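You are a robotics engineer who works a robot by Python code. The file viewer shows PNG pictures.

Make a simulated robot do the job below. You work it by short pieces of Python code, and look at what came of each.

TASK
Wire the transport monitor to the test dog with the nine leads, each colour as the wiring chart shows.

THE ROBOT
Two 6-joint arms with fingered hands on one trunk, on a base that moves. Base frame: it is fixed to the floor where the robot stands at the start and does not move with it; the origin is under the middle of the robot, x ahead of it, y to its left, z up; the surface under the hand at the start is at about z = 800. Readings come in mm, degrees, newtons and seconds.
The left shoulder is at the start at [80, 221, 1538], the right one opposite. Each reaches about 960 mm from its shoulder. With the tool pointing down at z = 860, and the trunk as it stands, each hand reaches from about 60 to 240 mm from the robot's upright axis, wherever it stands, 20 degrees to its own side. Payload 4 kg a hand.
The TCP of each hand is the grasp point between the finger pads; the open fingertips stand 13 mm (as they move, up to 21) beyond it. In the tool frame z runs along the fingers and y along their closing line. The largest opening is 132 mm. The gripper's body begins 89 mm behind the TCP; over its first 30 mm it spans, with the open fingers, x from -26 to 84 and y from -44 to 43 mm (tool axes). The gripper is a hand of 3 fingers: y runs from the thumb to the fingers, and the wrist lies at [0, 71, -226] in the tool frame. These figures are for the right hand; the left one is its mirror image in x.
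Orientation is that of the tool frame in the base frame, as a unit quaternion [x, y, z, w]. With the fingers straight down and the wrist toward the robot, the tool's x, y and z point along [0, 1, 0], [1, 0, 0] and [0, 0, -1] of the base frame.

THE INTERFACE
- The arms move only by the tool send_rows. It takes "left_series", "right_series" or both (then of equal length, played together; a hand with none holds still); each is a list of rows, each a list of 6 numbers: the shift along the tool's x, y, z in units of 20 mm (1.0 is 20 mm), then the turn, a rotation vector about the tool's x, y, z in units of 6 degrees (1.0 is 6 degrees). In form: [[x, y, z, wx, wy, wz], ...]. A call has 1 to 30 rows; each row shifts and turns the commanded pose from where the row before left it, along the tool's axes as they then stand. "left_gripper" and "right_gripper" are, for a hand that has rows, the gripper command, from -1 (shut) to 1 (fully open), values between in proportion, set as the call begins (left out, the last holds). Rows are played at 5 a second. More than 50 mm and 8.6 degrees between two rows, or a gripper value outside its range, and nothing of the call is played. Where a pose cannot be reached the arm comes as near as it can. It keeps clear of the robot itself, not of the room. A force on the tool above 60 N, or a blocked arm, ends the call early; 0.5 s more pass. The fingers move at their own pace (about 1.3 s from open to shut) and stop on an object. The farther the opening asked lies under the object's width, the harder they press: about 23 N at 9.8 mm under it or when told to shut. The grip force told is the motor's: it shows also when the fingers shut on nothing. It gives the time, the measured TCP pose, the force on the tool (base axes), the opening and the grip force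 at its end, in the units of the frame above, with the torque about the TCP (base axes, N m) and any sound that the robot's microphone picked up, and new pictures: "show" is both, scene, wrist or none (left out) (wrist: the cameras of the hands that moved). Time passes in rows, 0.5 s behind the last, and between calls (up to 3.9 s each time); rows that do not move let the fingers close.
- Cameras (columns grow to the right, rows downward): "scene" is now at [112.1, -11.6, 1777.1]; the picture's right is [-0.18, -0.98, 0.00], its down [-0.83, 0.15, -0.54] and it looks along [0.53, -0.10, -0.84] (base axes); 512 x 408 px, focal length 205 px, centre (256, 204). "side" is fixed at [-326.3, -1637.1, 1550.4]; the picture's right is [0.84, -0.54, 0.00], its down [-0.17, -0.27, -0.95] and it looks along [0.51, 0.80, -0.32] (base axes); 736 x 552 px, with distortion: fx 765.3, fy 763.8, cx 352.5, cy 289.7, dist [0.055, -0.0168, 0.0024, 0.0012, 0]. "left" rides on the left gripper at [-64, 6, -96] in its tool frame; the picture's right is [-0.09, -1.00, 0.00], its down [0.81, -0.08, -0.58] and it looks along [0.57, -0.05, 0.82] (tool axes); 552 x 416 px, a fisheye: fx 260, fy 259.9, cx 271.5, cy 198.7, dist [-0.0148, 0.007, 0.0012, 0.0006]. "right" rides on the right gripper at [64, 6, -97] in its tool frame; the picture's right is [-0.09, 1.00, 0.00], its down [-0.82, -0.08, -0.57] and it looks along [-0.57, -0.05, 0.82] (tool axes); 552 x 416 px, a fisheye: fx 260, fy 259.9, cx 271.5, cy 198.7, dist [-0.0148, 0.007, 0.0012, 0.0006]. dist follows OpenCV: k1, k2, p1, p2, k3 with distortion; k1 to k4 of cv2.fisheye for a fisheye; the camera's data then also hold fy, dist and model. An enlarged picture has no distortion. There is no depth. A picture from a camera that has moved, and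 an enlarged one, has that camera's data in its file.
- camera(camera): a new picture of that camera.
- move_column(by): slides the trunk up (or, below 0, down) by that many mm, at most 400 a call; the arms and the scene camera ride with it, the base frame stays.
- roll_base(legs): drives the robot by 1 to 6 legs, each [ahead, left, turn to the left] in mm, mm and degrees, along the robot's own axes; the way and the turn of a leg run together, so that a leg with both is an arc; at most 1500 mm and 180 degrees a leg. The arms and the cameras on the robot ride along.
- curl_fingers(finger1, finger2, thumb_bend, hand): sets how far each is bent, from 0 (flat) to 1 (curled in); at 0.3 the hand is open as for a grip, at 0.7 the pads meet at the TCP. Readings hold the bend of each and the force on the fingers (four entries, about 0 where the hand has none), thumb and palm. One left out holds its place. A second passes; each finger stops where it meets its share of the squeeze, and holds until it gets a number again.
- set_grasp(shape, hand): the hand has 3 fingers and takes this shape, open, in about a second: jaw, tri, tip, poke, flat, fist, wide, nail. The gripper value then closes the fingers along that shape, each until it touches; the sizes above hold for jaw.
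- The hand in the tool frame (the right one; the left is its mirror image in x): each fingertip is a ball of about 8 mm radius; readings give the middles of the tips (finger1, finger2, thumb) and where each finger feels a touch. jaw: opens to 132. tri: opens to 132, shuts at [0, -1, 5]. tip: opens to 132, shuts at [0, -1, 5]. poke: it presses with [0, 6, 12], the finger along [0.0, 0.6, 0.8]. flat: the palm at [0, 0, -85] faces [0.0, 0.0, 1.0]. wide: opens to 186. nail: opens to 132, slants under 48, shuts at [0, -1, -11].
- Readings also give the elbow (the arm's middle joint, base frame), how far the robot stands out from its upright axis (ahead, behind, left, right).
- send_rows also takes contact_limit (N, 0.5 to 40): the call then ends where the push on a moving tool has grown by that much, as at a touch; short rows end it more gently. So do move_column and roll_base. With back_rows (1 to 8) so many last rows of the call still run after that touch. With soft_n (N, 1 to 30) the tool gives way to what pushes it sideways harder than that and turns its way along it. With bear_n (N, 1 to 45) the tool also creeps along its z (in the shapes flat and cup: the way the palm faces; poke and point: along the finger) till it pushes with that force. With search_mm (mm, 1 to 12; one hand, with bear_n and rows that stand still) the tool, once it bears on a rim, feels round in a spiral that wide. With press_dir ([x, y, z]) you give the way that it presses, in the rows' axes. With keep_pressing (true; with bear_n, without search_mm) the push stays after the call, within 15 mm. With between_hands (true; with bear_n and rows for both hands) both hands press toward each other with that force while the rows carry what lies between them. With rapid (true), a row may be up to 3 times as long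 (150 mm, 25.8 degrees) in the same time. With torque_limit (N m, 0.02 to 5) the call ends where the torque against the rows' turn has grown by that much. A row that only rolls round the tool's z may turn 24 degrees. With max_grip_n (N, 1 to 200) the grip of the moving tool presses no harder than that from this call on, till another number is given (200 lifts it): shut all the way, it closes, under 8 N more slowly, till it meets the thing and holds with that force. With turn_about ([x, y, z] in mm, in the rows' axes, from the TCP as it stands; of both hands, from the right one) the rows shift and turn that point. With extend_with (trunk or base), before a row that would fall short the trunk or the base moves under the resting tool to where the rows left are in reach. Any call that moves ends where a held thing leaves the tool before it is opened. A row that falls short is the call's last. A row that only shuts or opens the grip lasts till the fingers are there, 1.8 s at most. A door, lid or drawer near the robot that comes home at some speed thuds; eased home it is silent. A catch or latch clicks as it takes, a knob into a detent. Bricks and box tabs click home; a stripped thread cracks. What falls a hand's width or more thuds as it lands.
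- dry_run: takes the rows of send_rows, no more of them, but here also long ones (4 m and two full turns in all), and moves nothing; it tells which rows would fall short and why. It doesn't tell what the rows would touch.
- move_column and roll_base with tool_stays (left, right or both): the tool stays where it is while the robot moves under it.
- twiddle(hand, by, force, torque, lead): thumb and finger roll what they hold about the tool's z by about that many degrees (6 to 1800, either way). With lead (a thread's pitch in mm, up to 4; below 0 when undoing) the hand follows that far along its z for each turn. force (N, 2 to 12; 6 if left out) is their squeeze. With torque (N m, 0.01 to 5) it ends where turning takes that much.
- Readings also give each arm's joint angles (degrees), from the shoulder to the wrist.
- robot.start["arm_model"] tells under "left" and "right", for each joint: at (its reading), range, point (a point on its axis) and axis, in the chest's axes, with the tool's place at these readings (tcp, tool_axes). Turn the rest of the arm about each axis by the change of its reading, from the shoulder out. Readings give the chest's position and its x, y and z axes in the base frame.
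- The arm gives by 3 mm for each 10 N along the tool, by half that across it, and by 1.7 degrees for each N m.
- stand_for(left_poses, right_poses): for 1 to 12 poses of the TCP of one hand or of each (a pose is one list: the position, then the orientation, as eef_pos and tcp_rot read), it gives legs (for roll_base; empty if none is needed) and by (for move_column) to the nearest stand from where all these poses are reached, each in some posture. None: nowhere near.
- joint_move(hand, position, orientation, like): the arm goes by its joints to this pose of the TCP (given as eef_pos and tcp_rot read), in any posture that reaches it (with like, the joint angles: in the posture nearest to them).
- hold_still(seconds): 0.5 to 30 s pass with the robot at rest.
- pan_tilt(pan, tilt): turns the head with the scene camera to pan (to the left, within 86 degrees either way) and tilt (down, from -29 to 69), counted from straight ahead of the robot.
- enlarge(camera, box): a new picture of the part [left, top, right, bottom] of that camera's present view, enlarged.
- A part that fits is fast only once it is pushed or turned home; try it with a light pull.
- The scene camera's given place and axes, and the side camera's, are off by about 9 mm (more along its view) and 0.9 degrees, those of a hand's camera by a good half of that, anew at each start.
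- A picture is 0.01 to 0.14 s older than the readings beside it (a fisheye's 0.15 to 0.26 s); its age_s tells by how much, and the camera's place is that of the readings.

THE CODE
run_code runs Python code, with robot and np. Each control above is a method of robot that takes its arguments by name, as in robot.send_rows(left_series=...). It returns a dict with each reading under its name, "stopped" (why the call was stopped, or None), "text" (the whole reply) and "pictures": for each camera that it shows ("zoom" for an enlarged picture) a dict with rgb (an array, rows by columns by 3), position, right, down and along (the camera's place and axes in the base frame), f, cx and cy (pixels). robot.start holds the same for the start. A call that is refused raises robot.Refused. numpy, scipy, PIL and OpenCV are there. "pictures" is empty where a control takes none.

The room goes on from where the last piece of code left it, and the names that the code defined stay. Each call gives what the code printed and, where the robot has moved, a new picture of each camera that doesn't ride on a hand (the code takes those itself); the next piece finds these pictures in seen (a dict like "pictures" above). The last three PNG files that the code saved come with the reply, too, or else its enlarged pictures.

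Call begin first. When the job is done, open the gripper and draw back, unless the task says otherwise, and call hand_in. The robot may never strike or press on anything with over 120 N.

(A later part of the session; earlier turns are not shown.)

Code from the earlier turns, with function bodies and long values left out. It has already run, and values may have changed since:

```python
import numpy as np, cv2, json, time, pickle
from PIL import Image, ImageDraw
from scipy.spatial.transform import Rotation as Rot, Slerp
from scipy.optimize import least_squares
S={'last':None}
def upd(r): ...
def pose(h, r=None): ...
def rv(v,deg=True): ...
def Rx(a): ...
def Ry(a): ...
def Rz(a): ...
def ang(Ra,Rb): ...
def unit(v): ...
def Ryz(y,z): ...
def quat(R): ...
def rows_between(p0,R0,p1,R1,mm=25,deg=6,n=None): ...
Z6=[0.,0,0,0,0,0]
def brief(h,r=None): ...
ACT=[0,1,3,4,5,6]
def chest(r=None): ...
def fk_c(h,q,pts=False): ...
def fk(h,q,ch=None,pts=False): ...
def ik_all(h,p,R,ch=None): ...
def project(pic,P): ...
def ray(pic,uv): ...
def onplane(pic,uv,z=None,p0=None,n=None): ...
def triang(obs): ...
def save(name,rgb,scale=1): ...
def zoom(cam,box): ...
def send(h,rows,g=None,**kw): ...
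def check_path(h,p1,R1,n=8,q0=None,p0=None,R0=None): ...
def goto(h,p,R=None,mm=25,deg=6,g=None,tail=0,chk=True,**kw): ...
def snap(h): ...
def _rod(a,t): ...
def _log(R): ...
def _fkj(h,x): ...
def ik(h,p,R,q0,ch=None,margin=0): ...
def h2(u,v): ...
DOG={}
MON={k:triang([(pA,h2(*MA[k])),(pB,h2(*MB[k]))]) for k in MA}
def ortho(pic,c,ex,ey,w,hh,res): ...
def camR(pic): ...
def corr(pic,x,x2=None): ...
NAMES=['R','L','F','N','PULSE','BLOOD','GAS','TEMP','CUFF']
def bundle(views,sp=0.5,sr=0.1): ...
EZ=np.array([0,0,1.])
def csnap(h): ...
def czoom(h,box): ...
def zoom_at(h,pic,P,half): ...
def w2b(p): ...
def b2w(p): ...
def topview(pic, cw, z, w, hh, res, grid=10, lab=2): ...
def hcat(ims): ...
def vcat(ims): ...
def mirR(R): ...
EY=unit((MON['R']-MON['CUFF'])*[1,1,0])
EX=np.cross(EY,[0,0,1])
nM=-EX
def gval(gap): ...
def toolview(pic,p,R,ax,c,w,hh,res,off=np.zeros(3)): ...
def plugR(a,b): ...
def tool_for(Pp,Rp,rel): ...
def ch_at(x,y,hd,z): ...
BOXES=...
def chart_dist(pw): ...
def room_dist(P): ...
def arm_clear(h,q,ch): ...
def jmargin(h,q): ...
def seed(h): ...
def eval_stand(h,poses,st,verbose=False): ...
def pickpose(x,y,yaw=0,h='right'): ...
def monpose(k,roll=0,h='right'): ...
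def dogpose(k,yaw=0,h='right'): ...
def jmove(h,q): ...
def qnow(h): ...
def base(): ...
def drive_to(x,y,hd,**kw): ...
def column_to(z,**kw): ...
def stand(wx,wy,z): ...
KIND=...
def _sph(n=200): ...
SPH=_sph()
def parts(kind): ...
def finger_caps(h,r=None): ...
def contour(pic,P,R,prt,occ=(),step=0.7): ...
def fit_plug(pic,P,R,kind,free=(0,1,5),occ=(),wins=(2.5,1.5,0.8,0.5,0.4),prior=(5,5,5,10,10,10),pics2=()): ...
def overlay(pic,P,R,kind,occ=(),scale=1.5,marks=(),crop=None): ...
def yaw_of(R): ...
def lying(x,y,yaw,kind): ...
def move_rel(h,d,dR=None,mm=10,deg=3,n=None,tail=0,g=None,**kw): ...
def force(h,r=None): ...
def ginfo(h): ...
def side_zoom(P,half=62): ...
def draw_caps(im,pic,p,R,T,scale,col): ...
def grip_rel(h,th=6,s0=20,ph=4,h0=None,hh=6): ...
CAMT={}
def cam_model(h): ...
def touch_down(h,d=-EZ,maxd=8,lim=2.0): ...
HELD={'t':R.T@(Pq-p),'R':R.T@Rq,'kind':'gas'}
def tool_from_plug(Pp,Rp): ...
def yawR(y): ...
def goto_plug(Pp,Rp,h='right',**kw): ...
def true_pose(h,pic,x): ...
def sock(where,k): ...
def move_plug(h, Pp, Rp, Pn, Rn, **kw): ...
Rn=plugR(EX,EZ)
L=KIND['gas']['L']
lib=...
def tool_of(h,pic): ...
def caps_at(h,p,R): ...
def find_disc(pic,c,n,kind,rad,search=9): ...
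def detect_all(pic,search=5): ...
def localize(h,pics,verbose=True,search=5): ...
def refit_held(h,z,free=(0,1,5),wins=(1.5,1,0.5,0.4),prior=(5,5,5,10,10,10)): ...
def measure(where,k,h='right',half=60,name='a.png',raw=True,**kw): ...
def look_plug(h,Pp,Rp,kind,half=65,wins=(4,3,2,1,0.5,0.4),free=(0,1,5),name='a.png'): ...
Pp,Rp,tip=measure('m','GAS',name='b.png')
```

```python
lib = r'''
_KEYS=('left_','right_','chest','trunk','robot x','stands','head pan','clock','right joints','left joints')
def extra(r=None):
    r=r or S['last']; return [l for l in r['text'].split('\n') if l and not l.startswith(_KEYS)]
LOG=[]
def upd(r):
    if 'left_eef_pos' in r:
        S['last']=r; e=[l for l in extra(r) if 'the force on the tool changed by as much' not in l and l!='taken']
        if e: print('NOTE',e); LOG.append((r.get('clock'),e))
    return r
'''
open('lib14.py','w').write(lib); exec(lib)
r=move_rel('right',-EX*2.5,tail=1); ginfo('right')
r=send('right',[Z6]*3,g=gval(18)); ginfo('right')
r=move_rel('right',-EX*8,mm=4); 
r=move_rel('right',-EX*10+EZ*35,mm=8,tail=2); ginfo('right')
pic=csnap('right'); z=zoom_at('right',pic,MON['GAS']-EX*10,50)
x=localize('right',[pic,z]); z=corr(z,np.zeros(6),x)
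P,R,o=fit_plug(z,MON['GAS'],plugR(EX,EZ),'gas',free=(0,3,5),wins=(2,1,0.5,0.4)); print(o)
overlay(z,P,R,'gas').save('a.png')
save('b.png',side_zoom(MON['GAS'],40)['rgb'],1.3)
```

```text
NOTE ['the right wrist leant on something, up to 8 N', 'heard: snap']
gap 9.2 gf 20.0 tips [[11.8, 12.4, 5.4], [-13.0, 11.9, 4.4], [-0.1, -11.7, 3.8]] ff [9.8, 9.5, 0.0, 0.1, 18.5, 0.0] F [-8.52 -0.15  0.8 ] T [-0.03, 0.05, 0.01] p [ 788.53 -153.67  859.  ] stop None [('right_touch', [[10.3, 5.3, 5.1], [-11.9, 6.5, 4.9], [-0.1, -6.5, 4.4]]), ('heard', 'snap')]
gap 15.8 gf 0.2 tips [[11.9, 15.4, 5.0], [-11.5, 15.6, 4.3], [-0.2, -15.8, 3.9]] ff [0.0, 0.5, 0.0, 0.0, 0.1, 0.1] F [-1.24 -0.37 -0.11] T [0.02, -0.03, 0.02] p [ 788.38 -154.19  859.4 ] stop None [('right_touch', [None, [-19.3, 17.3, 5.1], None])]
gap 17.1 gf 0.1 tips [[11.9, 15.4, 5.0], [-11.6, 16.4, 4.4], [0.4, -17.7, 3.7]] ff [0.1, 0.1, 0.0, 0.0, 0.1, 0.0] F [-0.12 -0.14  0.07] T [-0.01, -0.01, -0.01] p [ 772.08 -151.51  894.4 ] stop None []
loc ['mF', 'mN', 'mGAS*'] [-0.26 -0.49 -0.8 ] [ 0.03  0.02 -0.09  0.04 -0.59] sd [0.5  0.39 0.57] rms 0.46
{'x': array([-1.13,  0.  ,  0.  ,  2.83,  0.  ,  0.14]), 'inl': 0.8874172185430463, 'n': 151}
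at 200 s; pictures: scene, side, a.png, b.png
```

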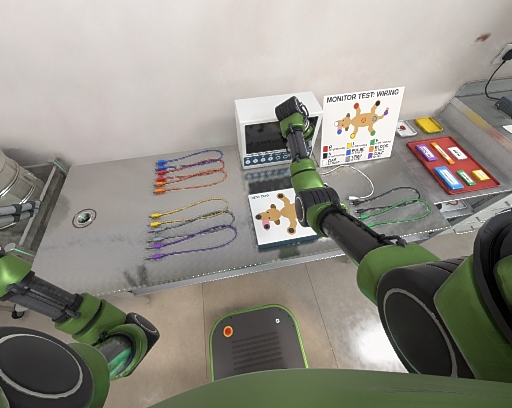

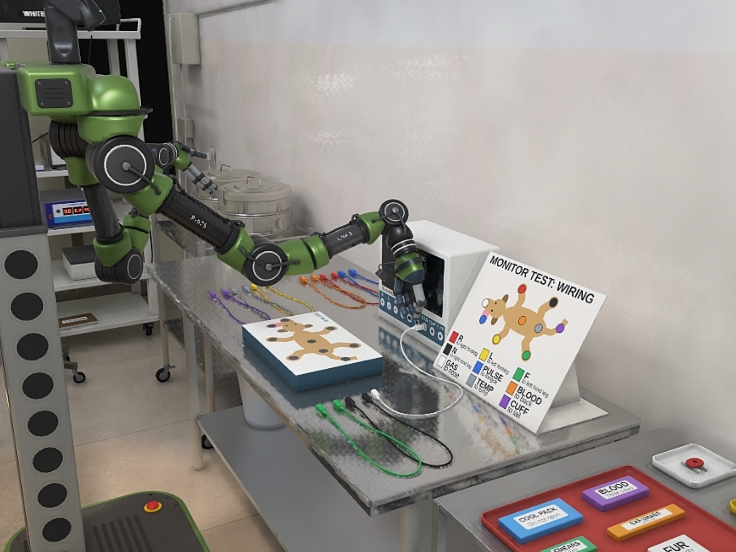

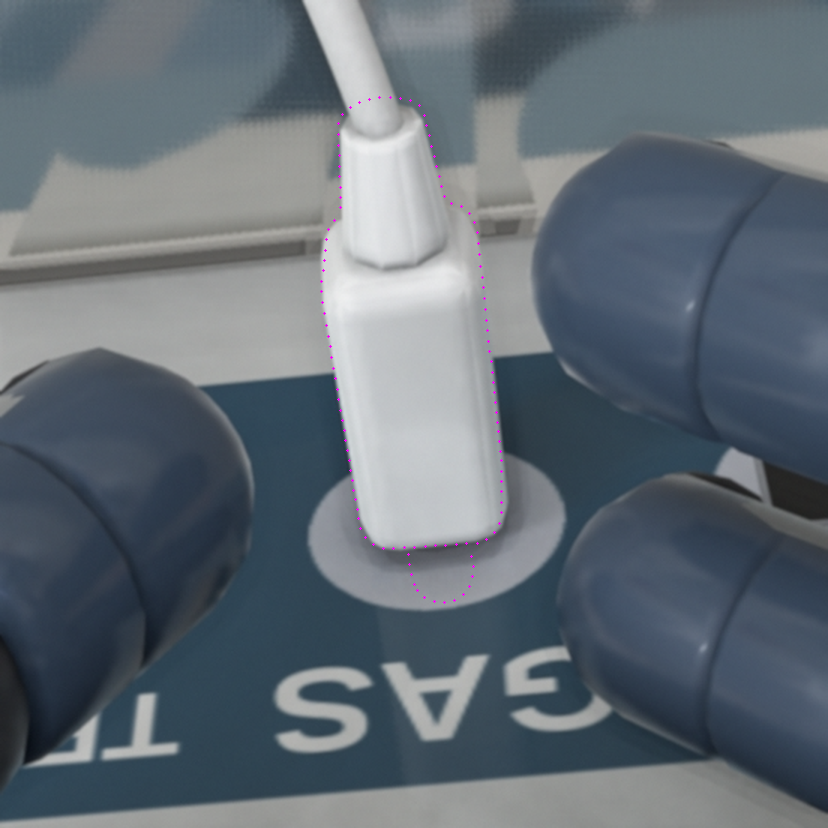

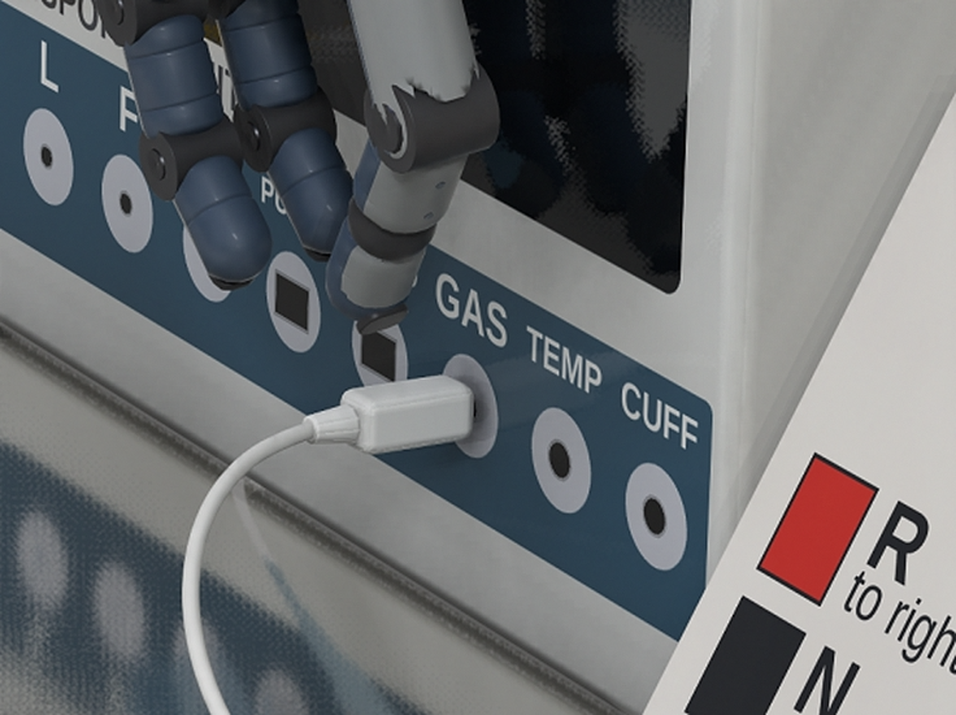

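```python
def seat_rel(h='right',th=15,s0=20.5,up=1.5,ph=0): return grip_rel(h,th=th,s0=s0,ph=ph,h0=up+3.8*np.cos(np.radians(th)))
def move_tool(h,pt,Rt,p1,R1,mm=5,deg=3,tail=0,**kw):
    return send(h,rows_between(pt,Rt,p1,R1,mm,deg)+[Z6]*tail,**kw)
pt,Rt=tool_of('right',z)
P1,R1=tool_for(P,R,seat_rel())
r=move_tool('right',pt,Rt,P1+EZ*16-EX*3,R1,tail=2,g=gval(18))
pic=csnap('right'); z=zoom_at('right',pic,MON['GAS']-EX*10,50); x=localize('right',[pic,z]); z=corr(z,np.zeros(6),x); pt,Rt=tool_of('right',z)
P,R,o=fit_plug(z,P,R,'gas',free=(0,1),occ=caps_at('right',pt,Rt),wins=(1.5,1,0.5,0.4)); print(o, b2w(P-MON['GAS']))
P1,R1=tool_for(P,R,seat_rel())
r=move_tool('right',pt,Rt,P1,R1,mm=2,contact_limit=3); r=send('right',[Z6]*3); ginfo('right')
r=send('right',[Z6]*5,g=-1,max_grip_n=20); ginfo('right')
z0=zoom_at('right',pic,MON['GAS']-EX*10,60)
for i in range(4):
    r=move_rel('right',EX*1.2,tail=3); ginfo('right')
    if -force('right')@EX>12: break
z1=zoom_at('right',pic,MON['GAS']-EX*10,60)
save('a.png',hcat([z0['rgb'],z1['rgb']]),1.4)
```

```text
loc ['mR', 'mL', 'mF', 'mN', 'mGAS*'] [ 0.7  -1.21 -0.24] [-0.04 -0.   -0.13  0.08 -0.35] sd [0.49 0.33 0.47] rms 0.5
{'x': array([0.09, 0.11, 0.  , 0.  , 0.  , 0.  ]), 'inl': 0.8057553956834532, 'n': 139} [-1.04  0.11  0.01]
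gap 17.1 gf 0.1 tips [[11.9, 15.4, 5.0], [-11.6, 16.4, 4.4], [0.4, -17.7, 3.7]] ff [0.1, 0.0, 0.0, 0.0, 0.0, 0.0] F [0.13 0.17 0.22] T [0.03, -0.04, -0.02] p [ 783.21 -153.64  855.  ] stop None []
gap 7.7 gf 17.0 tips [[12.2, 9.8, 4.9], [-11.9, 11.6, 4.7], [-0.3, -12.2, 3.1]] ff [7.4, 8.2, 0.1, 0.0, 15.5, 0.0] F [-0.3   0.12  0.11] T [0.02, 0.02, 0.05] p [ 785.03 -152.67  853.7 ] stop None [('right_touch', [[7.7, 6.5, 5.6], [-12.2, 6.7, 5.4], [-0.1, -5.1, 4.1]])]
gap 8.1 gf 19.8 tips [[12.2, 9.8, 4.9], [-11.9, 11.6, 4.7], [-0.1, -10.8, 2.8]] ff [9.2, 10.3, 0.0, 0.0, 18.5, 0.0] F [-3.94  1.15  0.29] T [0.02, 0.0, 0.05] p [ 785.91 -153.5   855.2 ] stop None [('right_touch', [[6.4, 6.6, 6.1], [-11.3, 7.8, 4.8], [0.4, -4.5, 3.9]])]
gap 7.7 gf 20.1 tips [[12.2, 9.8, 4.9], [-11.9, 11.6, 4.7], [-0.1, -10.8, 2.8]] ff [9.7, 10.2, 0.1, 0.0, 17.7, 0.0] F [-5.05  1.89 -0.17] T [-0.01, 0.02, 0.06] p [ 786.02 -153.59  855.6 ] stop None [('right_touch', [[8.0, 8.0, 6.1], [-11.6, 7.2, 5.0], [-0.1, -5.5, 3.9]])]
gap 7.7 gf 20.5 tips [[12.2, 9.8, 4.9], [-11.9, 11.6, 4.7], [-0.1, -10.8, 2.8]] ff [10.5, 9.9, 0.1, 0.0, 18.2, 0.0] F [-7.98  1.75  0.18] T [0.0, 0.06, 0.1] p [ 786.33 -152.56  854.3 ] stop None [('right_touch', [[8.3, 6.8, 6.0], [-10.6, 7.6, 4.7], [-0.1, -5.2, 4.7]])]
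gap 7.7 gf 19.8 tips [[12.2, 9.8, 4.9], [-11.9, 11.6, 4.7], [-0.1, -10.8, 2.8]] ff [10.8, 10.3, 0.0, 0.0, 18.2, 0.0] F [-8.71  2.12  0.07] T [0.04, 0.01, 0.07] p [ 786.35 -152.76  854.5 ] stop None [('right_touch', [[7.8, 6.6, 6.0], [-11.4, 7.6, 5.3], [0.0, -4.5, 4.2]])]
at 209 s; pictures: scene, side, a.png
```

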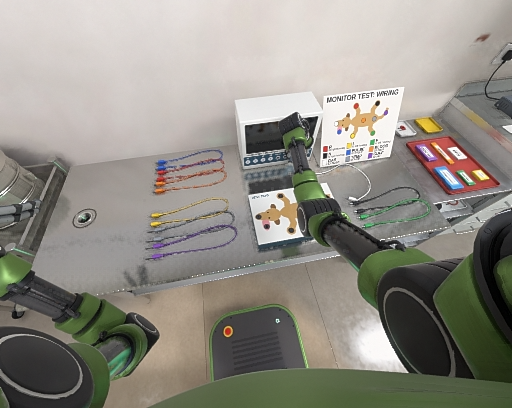

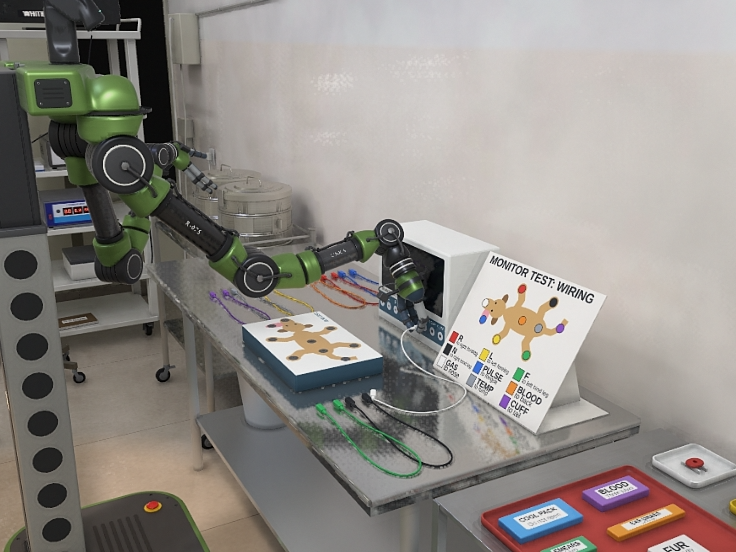

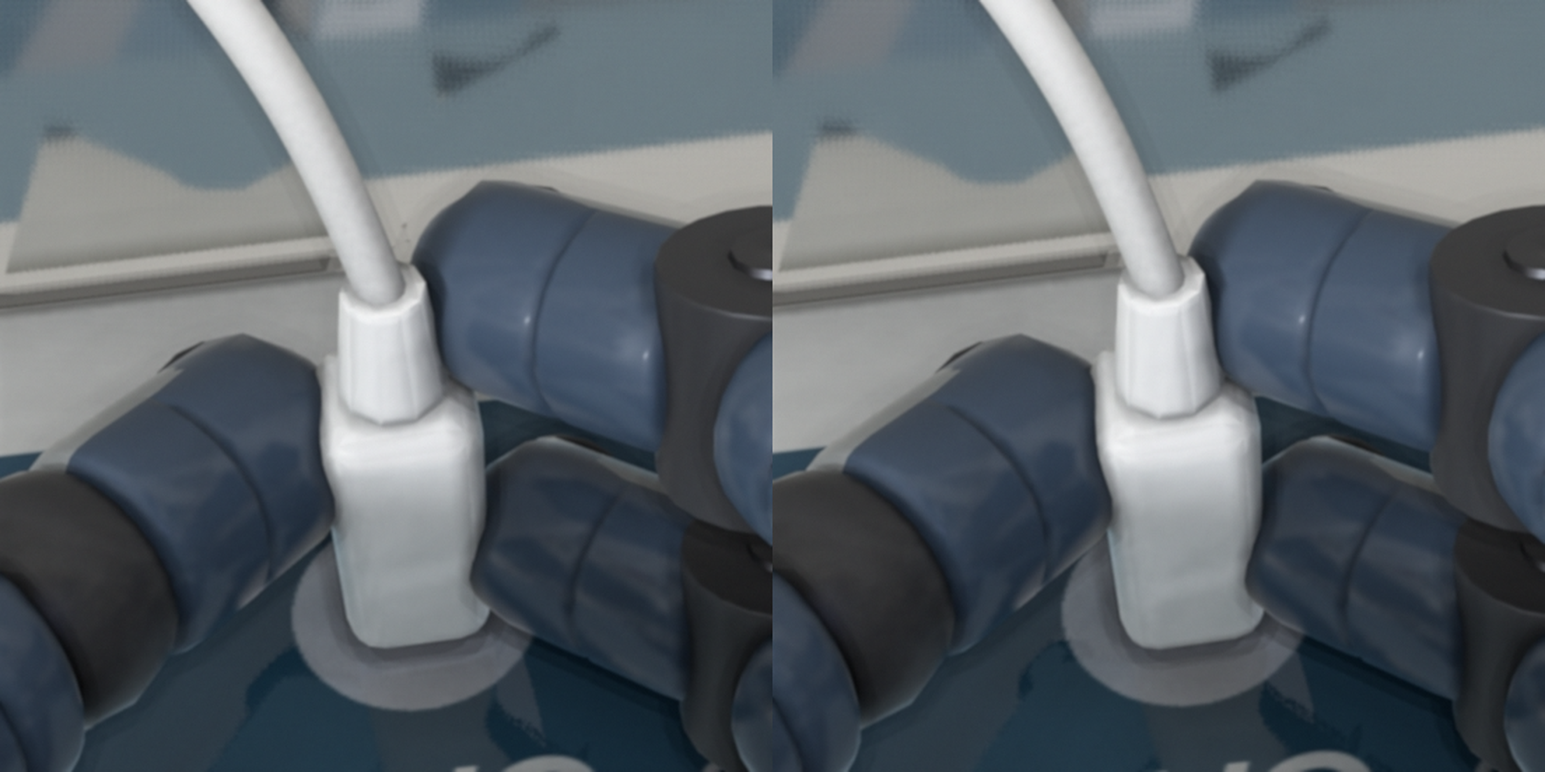

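```python
r=move_rel('right',EX*3,tail=2); ginfo('right')
r=move_rel('right',-EX*7,mm=2,tail=2); ginfo('right')
for i in range(4):
    r=move_rel('right',-EX*1,tail=3); ginfo('right')
    if force('right')@EX>2.5: break
r=move_rel('right',EX*2.5,tail=2); ginfo('right')
r=send('right',[Z6]*3,g=gval(18))
r=move_rel('right',-EX*3,mm=4); r=move_rel('right',-EX*12+EZ*35,mm=8,tail=2); ginfo('right')
pic=csnap('right'); z=zoom_at('right',pic,MON['GAS']-EX*10,50)
x=localize('right',[pic,z]); z=corr(z,np.zeros(6),x)
P,R,o=fit_plug(z,MON['GAS'],plugR(EX,EZ),'gas',free=(0,3,5),wins=(2,1,0.5,0.4)); print(o)
hcat([overlay(z,P,R,'gas',scale=1),side_zoom(MON['GAS'],25)['rgb']]).save('a.png')
```

```text
gap 7.6 gf 20.1 tips [[12.6, 10.5, 5.2], [-11.9, 11.6, 4.7], [-0.1, -10.8, 2.8]] ff [12.5, 10.8, 0.0, 0.0, 18.7, 0.1] F [-13.95   2.17   0.04] T [0.0, 0.02, 0.13] p [ 786.91 -153.51  854.5 ] stop None [('right_touch', [[7.5, 6.7, 5.3], [-11.4, 7.1, 5.4], [-0.5, -5.2, 4.0]])]
gap 7.1 gf 19.8 tips [[12.1, 10.1, 5.1], [-11.9, 11.6, 4.7], [-0.3, -11.6, 2.9]] ff [8.5, 9.7, 0.0, 0.0, 18.1, 0.1] F [-2.56 -0.47  0.1 ] T [0.01, -0.05, 0.05] p [ 785.98 -153.19  853.8 ] stop None [('right_touch', [[7.3, 7.0, 4.9], [-11.2, 7.2, 5.0], [-0.2, -6.3, 4.0]])]
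gap 7.1 gf 20.2 tips [[12.1, 10.1, 5.1], [-11.9, 11.6, 4.7], [-0.3, -11.6, 2.9]] ff [8.4, 10.1, 0.1, 0.1, 17.3, 0.1] F [-0.86  0.48 -0.09] T [0.0, 0.04, 0.04] p [ 785.69 -153.32  854.3 ] stop None [('right_touch', [[7.6, 6.5, 5.9], [-11.8, 7.3, 4.2], [-0.1, -6.0, 4.1]])]
gap 7.1 gf 19.9 tips [[12.1, 10.1, 5.1], [-11.9, 11.6, 4.7], [-0.3, -11.6, 2.9]] ff [8.0, 10.1, 0.0, 0.0, 17.0, 0.0] F [ 1.56  1.   -0.55] T [0.0, 0.02, 0.08] p [ 785.89 -154.41  854.5 ] stop None [('right_touch', [[6.7, 6.8, 6.3], [-12.4, 7.4, 4.6], [0.2, -5.8, 4.2]])]
gap 7.7 gf 20.7 tips [[12.1, 8.6, 5.1], [-11.9, 11.6, 4.7], [-0.3, -11.6, 2.9]] ff [8.4, 9.8, 0.1, 0.0, 17.3, 0.0] F [2.99 1.42 0.22] T [0.02, 0.02, 0.08] p [ 785.79 -154.41  854.7 ] stop None [('right_touch', [[7.0, 6.2, 4.4], [-12.6, 7.0, 5.6], [-0.5, -5.7, 4.5]])]
gap 7.7 gf 19.7 tips [[11.6, 10.5, 4.8], [-11.9, 11.6, 4.7], [-0.3, -11.6, 2.9]] ff [10.4, 10.1, 0.0, 0.1, 17.3, 0.0] F [-0.57  2.06  0.  ] T [0.0, 0.07, 0.08] p [ 785.99 -154.4   854.7 ] stop None [('right_touch', [[7.0, 6.6, 4.8], [-12.1, 7.5, 5.3], [-0.2, -5.4, 3.9]])]
gap 16.9 gf 0.2 tips [[11.5, 16.7, 5.3], [-11.5, 16.3, 5.2], [-0.6, -18.0, 3.7]] ff [0.0, 0.0, 0.0, 0.1, 0.1, 0.0] F [-0.07  0.09  0.05] T [0.01, -0.02, 0.01] p [ 771.02 -154.31  890.9 ] stop None []
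loc ['mL', 'mF', 'mN', 'mGAS*'] [ 0.36 -0.56 -1.85] [-0.01  0.03 -0.09  0.22 -0.46] sd [0.55 0.38 0.56] rms 0.56
{'x': array([ 0.08,  0.  ,  0.  , -0.89,  0.  , -0.41]), 'inl': 0.9225352112676056, 'n': 142}
at 220 s; pictures: scene, side, a.png
```

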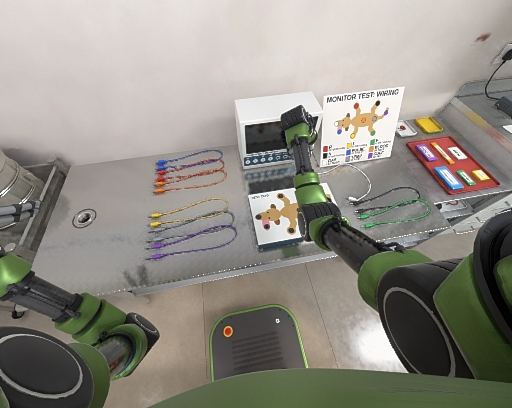

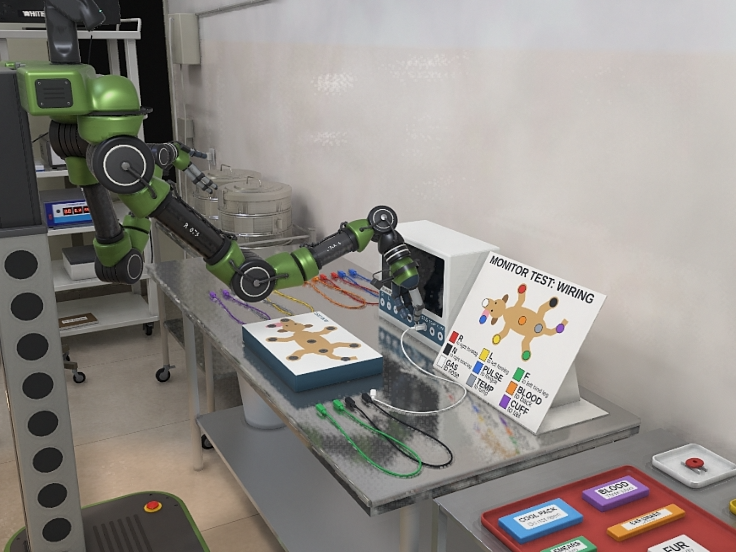

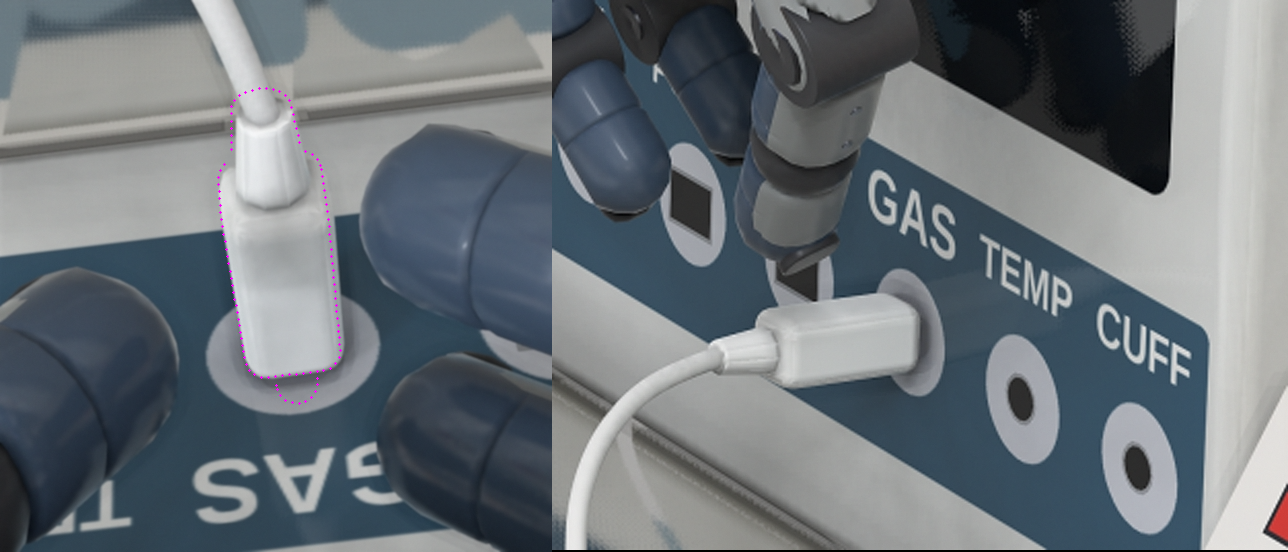

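```python
lib = r'''
HS=np.array([[12,16,5,9],[-12,16,5,9],[0,-17,4,11],[12,33,-11,9],[-12,33,-11,9],[0,-29,-15,10],[12,45,-43,10],[-12,45,-43,10],[0,-47,-44,12],
             [0,18,-112,30],[0,-18,-112,29],[0,0,-140,33],[0,25,-172,35],[0,71,-226,54],[72,6,-118,20],[-32,5,-122,14]],float)
def hand_pts(h,p,R):
    X=HS[:,:3]*([1,1,1] if h=='right' else [-1,1,1]); return X@R.T+p
def hand_clear(h,p,R,skip=0):
    return min(room_dist(x)-r for x,r in zip(hand_pts(h,p,R)[skip:],HS[skip:,3]))
def path_q(qs,step=6):
    out=[]
    for a,b in zip(qs[:-1],qs[1:]):
        a=np.array(a,float);b=np.array(b,float); n=max(1,int(np.ceil(np.abs(b-a).max()/step)))
        out+=[a+(b-a)*i/n for i in range(1,n+1)]
    return out
def q_report(h,qs,every=4):
    ch=chest(); cl=[]
    for i,q in enumerate(qs):
        p,R=fk(h,q); c=min(hand_clear(h,p,R),arm_clear(h,q,ch)); cl.append(c)
        if every and i%every==0: print('  ',np.round(q[ACT]),b2w(p).round(),'clear',round(c))
    return min(cl)
def run_q(h,qs,minclear=25,mm=30,deg=7,g=None,**kw):
    qs=path_q([qnow(h)]+list(qs),4); c=q_report(h,qs,0)
    if c<minclear: q_report(h,qs); raise Exception(f'clearance {c:.0f}')
    p0,R0=fk(h,qnow(h)); rows=[]
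    for q in qs:
        p1,R1=fk(h,q); rows+=rows_between(p0,R0,p1,R1,mm,deg); p0,R0=p1,R1
    for i in range(0,len(rows),30):
        r=send(h,rows[i:i+30],g,**kw)
        if r['stopped']: print('STOP',r['stopped']); break
    print('q',qnow(h),'min clear',round(c)); return r
def goto(h,p,R=None,mm=25,deg=6,g=None,tail=0,chk=True,minclear=None,**kw):
    p0,R0=pose(h); p=np.array(p,float)
    if R is None: R=R0
    if chk and (np.linalg.norm(p-p0)>25 or ang(R0,R)>5):
        q=qnow(h); w=Rot.from_matrix(R0.T@R).as_rotvec(); n=max(6,int(np.degrees(np.linalg.norm(w))/6),int(np.linalg.norm(p-p0)/30)); ch=chest()
        for i in range(1,n+1):
            pi,Ri=p0+(p-p0)*i/n,R0@Rot.from_rotvec(w*i/n).as_matrix(); qn,e=ik(h,pi,Ri,q); j=np.abs(qn-q).max(); q=qn
            c=min(hand_clear(h,pi,Ri,3),arm_clear(h,q,ch))
            if e>6 or j>45 or c<(3 if minclear is None else minclear): raise Exception(f'path check {i}/{n}: err {e:.1f} jump {j:.1f} clear {c:.0f} q {q}')
    rows=rows_between(p0,R0,p,R,mm,deg)+[Z6]*tail
    for i in range(0,len(rows),30):
        r=send(h,rows[i:i+30],g,**kw)
        if r['stopped']: print('STOP',r['stopped']); break
    return r
def plan_q(h,q1,minclear=45):
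    # straight in joints, or by one drawn-back via posture
    q0=qnow(h); q1=np.array(q1,float); best=None
    for d2,d4 in [(0,0),(-8,8),(-8,16),(-16,16),(-16,26),(-26,26),(-26,36),(-36,36)]:
        vs=[]
        for t in (0.25,0.5,0.75):
            v=q0+(q1-q0)*t; s=np.sin(np.pi*t)**0.7; v[1]+=d2*s; v[3]=min(v[3]+d4*s,138); vs.append(v)
        c=q_report(h,path_q([q0]+vs+[q1],6),0)
        if best is None or c>best[0]+1: best=(c,vs+[q1])
        if c>=minclear: break
    print('plan clear',round(best[0])); return best[1]
POS=[0,10,0,90,35,-75,140]; NEG=[0,10,0,90,-20,-75,-130]; DOGQ=[10,-15,0,110,75,-45,20]
'''
open('lib15.py','w').write(lib); exec(lib)
BOXES[0]=((358,-700,0),(975,860,800)); BOXES[1]=((414,-255,0),(634,85,845.3))
r=goto('right',w2b([680,-170,930]),mm=20)
P,R=pickpose(560,-345); q,e=ik('right',P+[0,0,110],R,POS); print(q,e)
r=run_q('right',plan_q('right',q),g=gval(19))
r=goto('right',P+[0,0,70],R,tail=2); brief('right')
pic=csnap('right'); z=zoom_at('right',pic,w2b([555,-355,806]),70)
hcat([topview(z,(555,-360),806,110,110,0.15,5),Image.fromarray(pic['rgb']).resize((974,734))]).save('a.png')
```

```text
[ 39.52  26.58   0.    98.83  26.06 -98.01 152.85] 0.028351161096748193
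plan clear 70
q [ 39.5  26.7   0.   98.7  26.  -97.9 153. ] min clear 70
right p [ 526.3 -413.1  882.9] y [-0.99  0.09  0.07] z [-0.06  0.11 -0.99] F [0.8, 0.3, -0.2] gap 18.5 gf 0.1 stop None q [40.0, 23.6, 0.0, 96.5, 26.1, -93.4, 150.4]
at 238 s; pictures: scene, side, a.png
```

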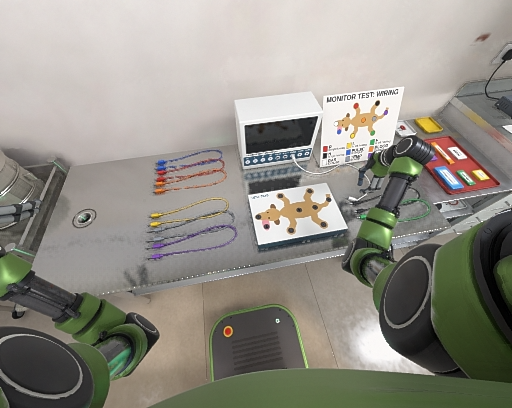

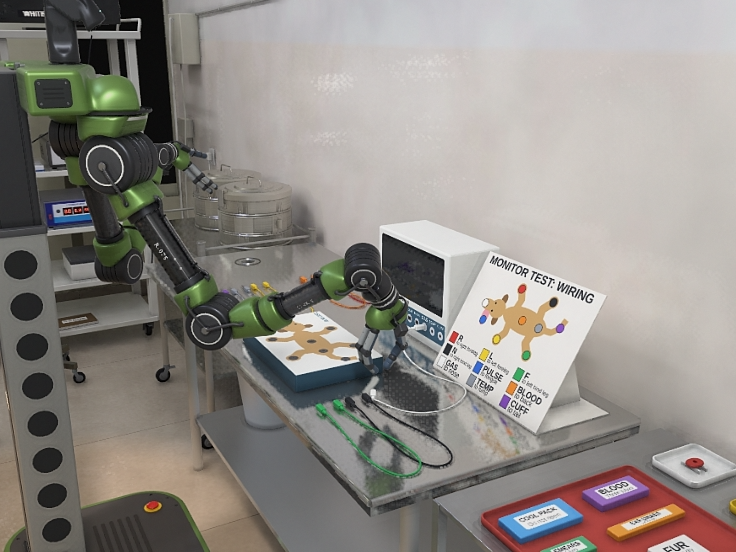

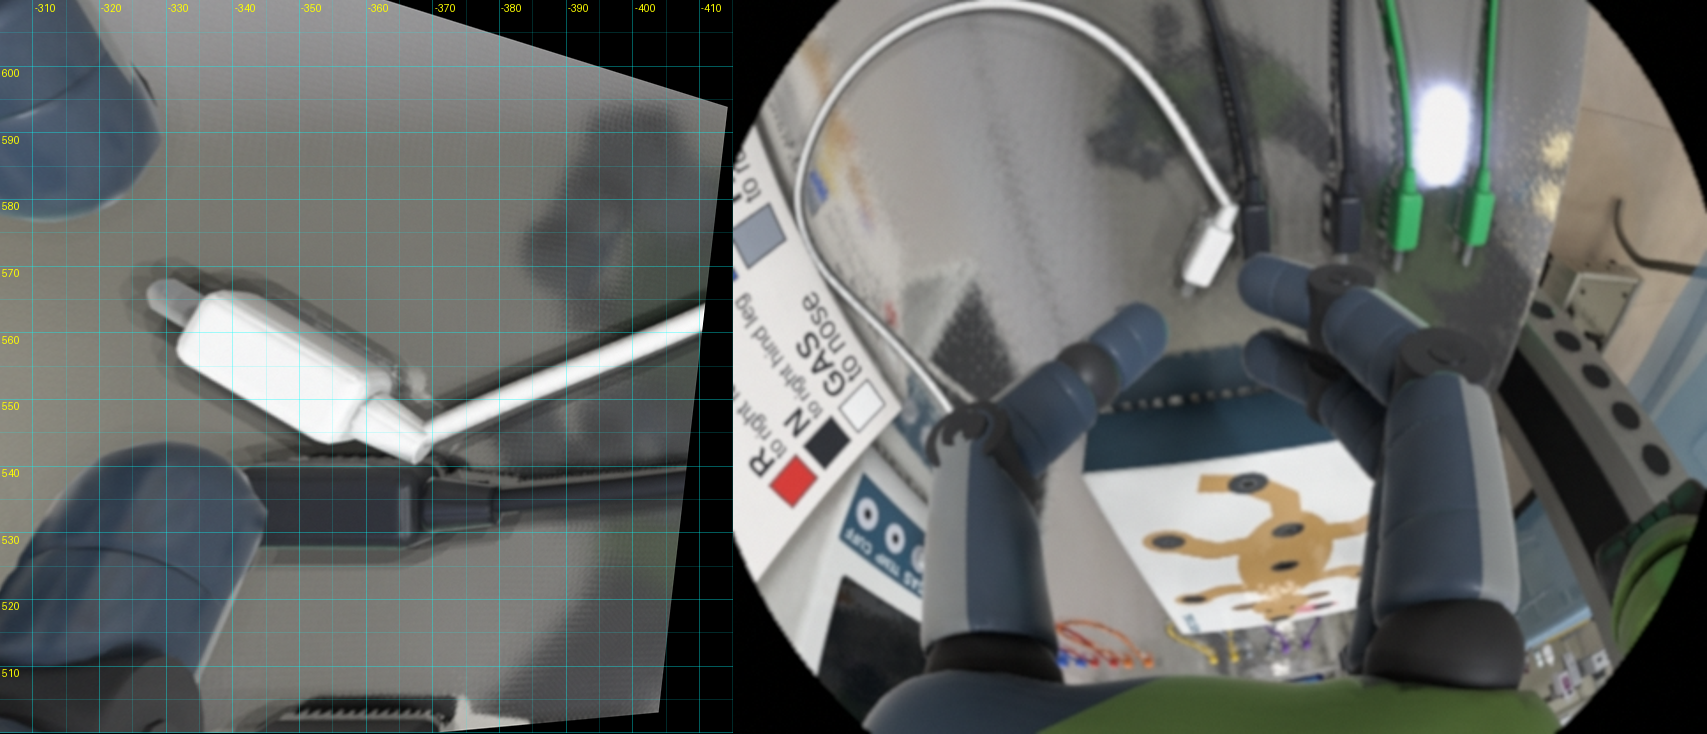

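```python
Pp,Rp=lying(561.5,-335.5,60,'gas')
Pp,Rp=look_plug('right',Pp,Rp,'gas',name=None)
NAIL=np.array([0,-19.5,15.0])
def thumb_pose(pt,yaw,roll=15):
    R=yawR(yaw)@grip_rel('right',th=0,ph=roll)[1]; return np.array(pt)-R@NAIL,R
top=Pp-Rp[:,0]*14+EZ*6
P,R=thumb_pose(top,80)
r=goto('right',P+EZ*15,R,tail=2); brief('right')
Pp,Rp=look_plug('right',Pp,Rp,'gas',name='a.png'); top=Pp-Rp[:,0]*14+EZ*6
P,R=thumb_pose(top,80); pt,Rt=tool_of('right',S['z'])
r=move_tool('right',pt,Rt,P+EZ*4,R)
print(touch_down('right')); ginfo('right')
r=move_rel('right',w2b([12,10,0]),mm=2.5,tail=2); ginfo('right')
z=zoom_at('right',cam_model('right'),top,80); save('b.png',z['rgb'],1.3)
```

```text
plug [ 561.97 -336.05  806.  ] yaw 59.5 inl 0.97 164 [-0.24 -0.68  0.    0.    0.   -0.48] cam-eef [-0.62  1.4  -1.72]
right p [ 508.3 -392.3  845.8] y [-0.93  0.25  0.25] z [-0.25  0.07 -0.97] F [-0.1, -0.7, 0.6] gap 18.5 gf 0.1 stop None q [34.2, 20.7, 0.0, 95.7, 10.2, -93.1, 158.4]
plug [ 562.04 -335.21  806.  ] yaw 59.1 inl 0.94 103 [ 0.76  0.37  0.    0.    0.   -0.46] cam-eef [-0.98  1.72 -0.45]
1.0
gap 20.2 gf 0.1 tips [[12.3, 18.2, 5.6], [-11.8, 17.8, 5.2], [0.4, -19.0, 4.0]] ff [0.0, 0.0, 0.0, 0.0, 0.4, 0.0] F [ 0.1  -0.27  1.  ] T [0.0, -0.03, 0.0] p [ 540.91 -345.35  831.1 ] stop None [('right_touch', [None, None, [-0.9, -20.6, 14.2]])]
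gap 20.2 gf 0.1 tips [[12.3, 18.2, 5.6], [-11.8, 17.8, 5.2], [0.4, -19.0, 4.0]] ff [0.1, 0.0, 0.0, 0.0, 2.8, 0.0] F [ 0.02 -0.44  3.31] T [-0.05, -0.06, -0.03] p [ 552.85 -336.27  832.6 ] stop None [('right_touch', [None, None, [0.3, -21.1, 14.3]])]
at 247 s; pictures: scene, side, a.png, b.png
```

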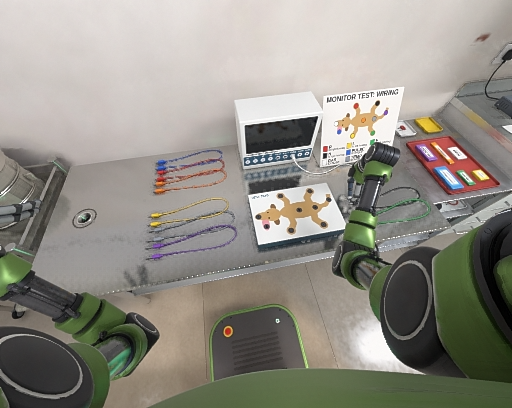

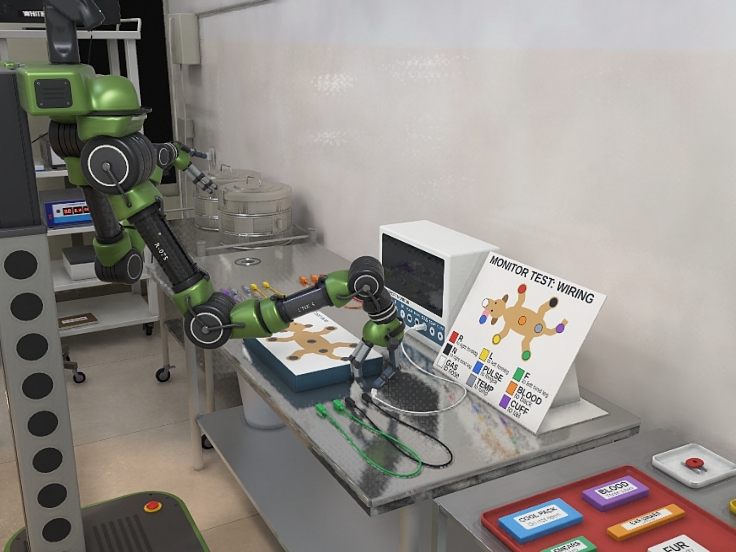

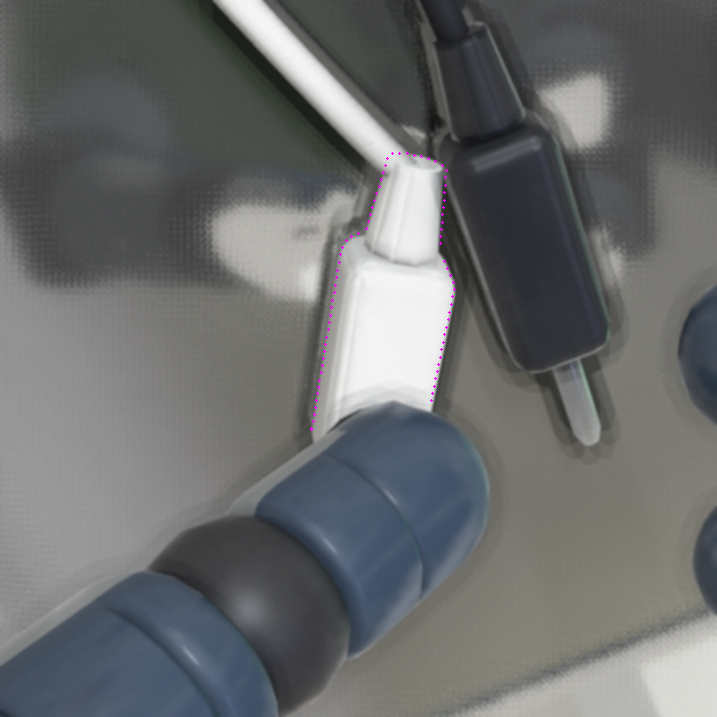

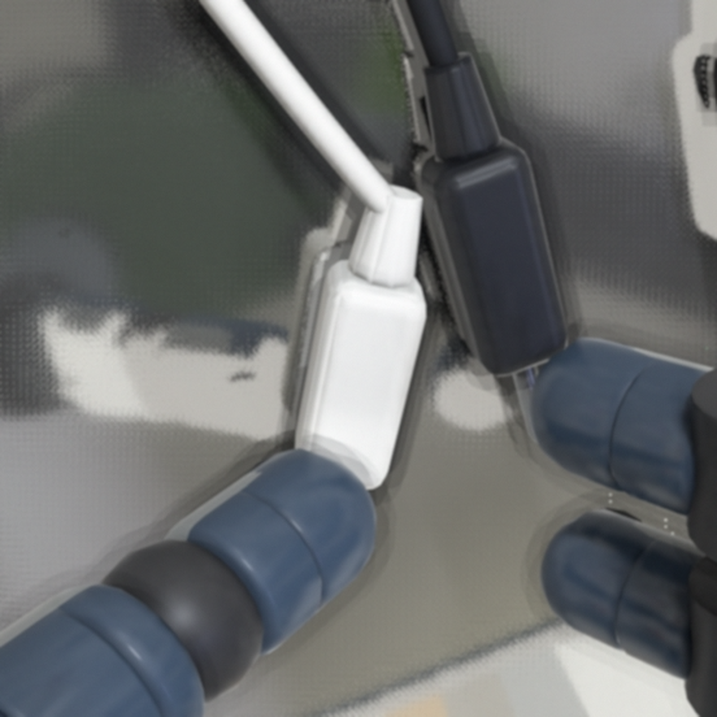

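```python
r=move_rel('right',EZ*25,mm=5,tail=2)
def finger_pose(pt,yaw,roll=-30,th=10):
    R=yawR(yaw)@grip_rel('right',th=th,ph=roll)[1]; return np.array(pt)+EZ*8-R@np.array([12,18,5.3]),R
P,R=finger_pose(top,90)
print(ik('right',P,R,qnow('right')))
r=goto('right',P+EZ*18,R,tail=2); brief('right')
Pp,Rp=look_plug('right',Pp,Rp,'gas',name='a.png'); top=Pp-Rp[:,0]*15+EZ*6
```

```text
(array([ 47.91,   5.56,   0.  , 100.84,  59.06, -65.73, 128.31]), np.float64(0.005833178763161025))
right p [ 533.4 -382.4  854.4] y [-0.86  0.08 -0.5 ] z [ 0.51  0.13 -0.85] F [0.0, 0.0, -0.2] gap 19.1 gf 0.1 stop None q [48.6, 5.6, 0.0, 104.2, 58.2, -67.8, 131.3]
plug [ 560.11 -333.88  806.  ] yaw 59.2 inl 0.73 132 [0.15 2.33 0.   0.   0.   0.1 ] cam-eef [-0.86  0.11  1.05]
at 251 s; pictures: scene, side, a.png
```

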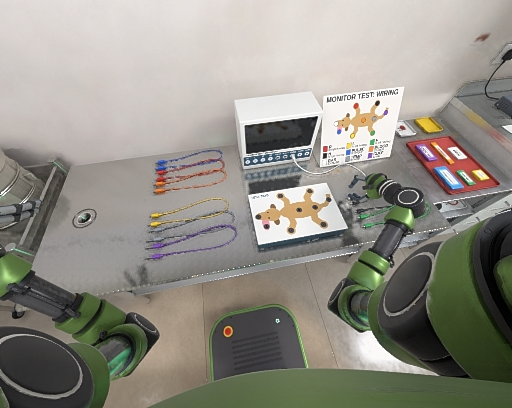

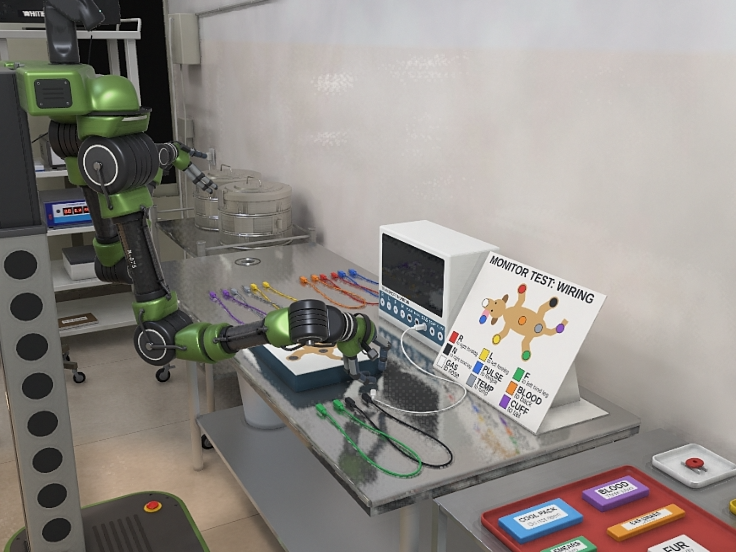

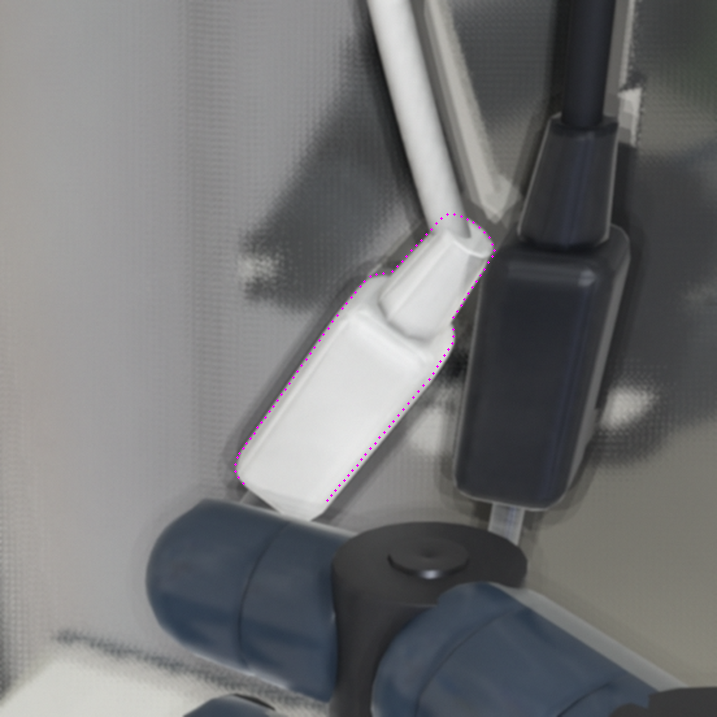

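```python
P,R=finger_pose(top,90); pt,Rt=tool_of('right',S['z'])
r=move_tool('right',pt,Rt,P+EZ*4,R)
print(touch_down('right')); ginfo('right')
r=move_rel('right',w2b([10,6,0]),mm=2.5,tail=2); ginfo('right')
z=zoom_at('right',cam_model('right'),top,80); save('b.png',z['rgb'],1.3)
```

```text
1.41
gap 19.3 gf 0.0 tips [[12.8, 17.0, 5.4], [-11.8, 17.8, 5.2], [0.4, -19.0, 4.0]] ff [1.6, 0.0, 0.0, 0.1, 0.0, 0.0] F [-0.04 -0.08  1.41] T [-0.02, 0.01, 0.03] p [ 566.48 -337.07  834.8 ] stop None [('right_touch', [[16.3, 21.2, 12.0], None, None])]
gap 19.4 gf 0.1 tips [[12.8, 17.0, 5.4], [-11.8, 17.8, 5.2], [0.4, -19.0, 4.0]] ff [2.5, 0.0, 0.1, 0.0, 0.0, 0.0] F [-0.45  0.03  3.23] T [0.0, 0.06, -0.01] p [ 576.14 -331.7   836.3 ] stop None [('right_touch', [[16.3, 24.0, 10.2], None, None])]
at 257 s; pictures: scene, side, b.png
```

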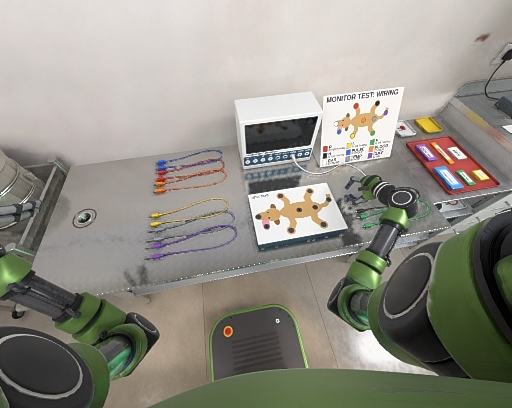

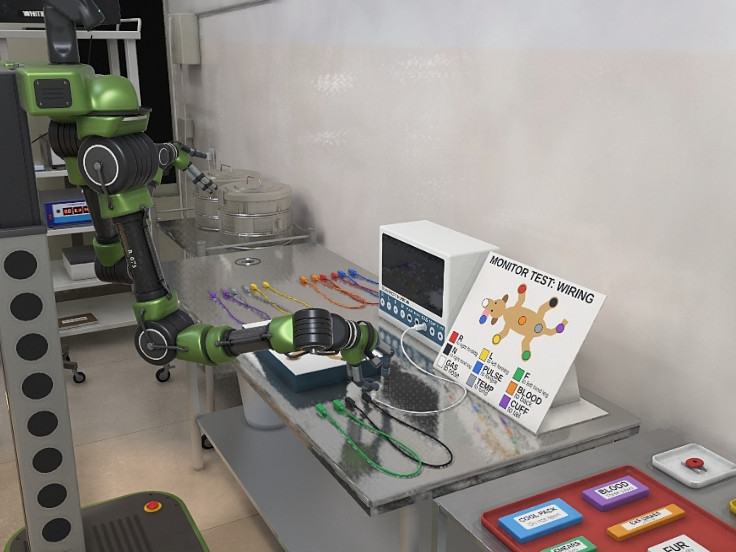

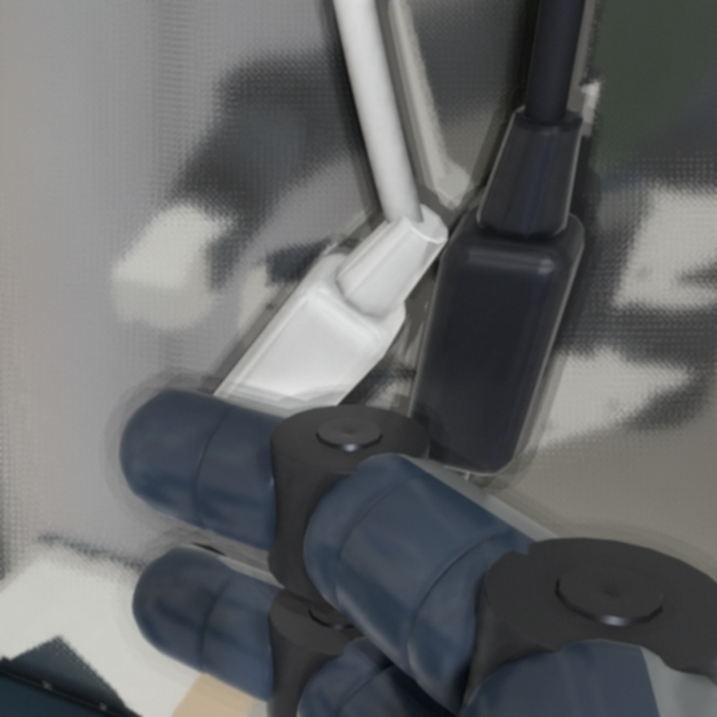

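```python
r=move_rel('right',EZ*30,mm=5,tail=1)
R=yawR(100)@grip_rel('right',th=0,ph=-3)[1]
r=goto('right',w2b([575,-400,870]),R,g=gval(40),tail=2); brief('right')
pic=csnap('right'); z=zoom_at('right',pic,w2b([550,-395,803]),80)
hcat([topview(z,(555,-390),803,130,110,0.15,5),Image.fromarray(pic['rgb']).resize((974,734))]).save('a.png')
```

```text
right p [ 537.  -448.9  870.5] y [-1.   -0.08 -0.05] z [ 0.05  0.   -1.  ] F [-0.3, 1.5, 0.8] gap 39.6 gf 0.1 stop None q [43.0, 23.8, 0.0, 93.0, 32.8, -88.0, 134.4]
at 261 s; pictures: scene, side, a.png
```

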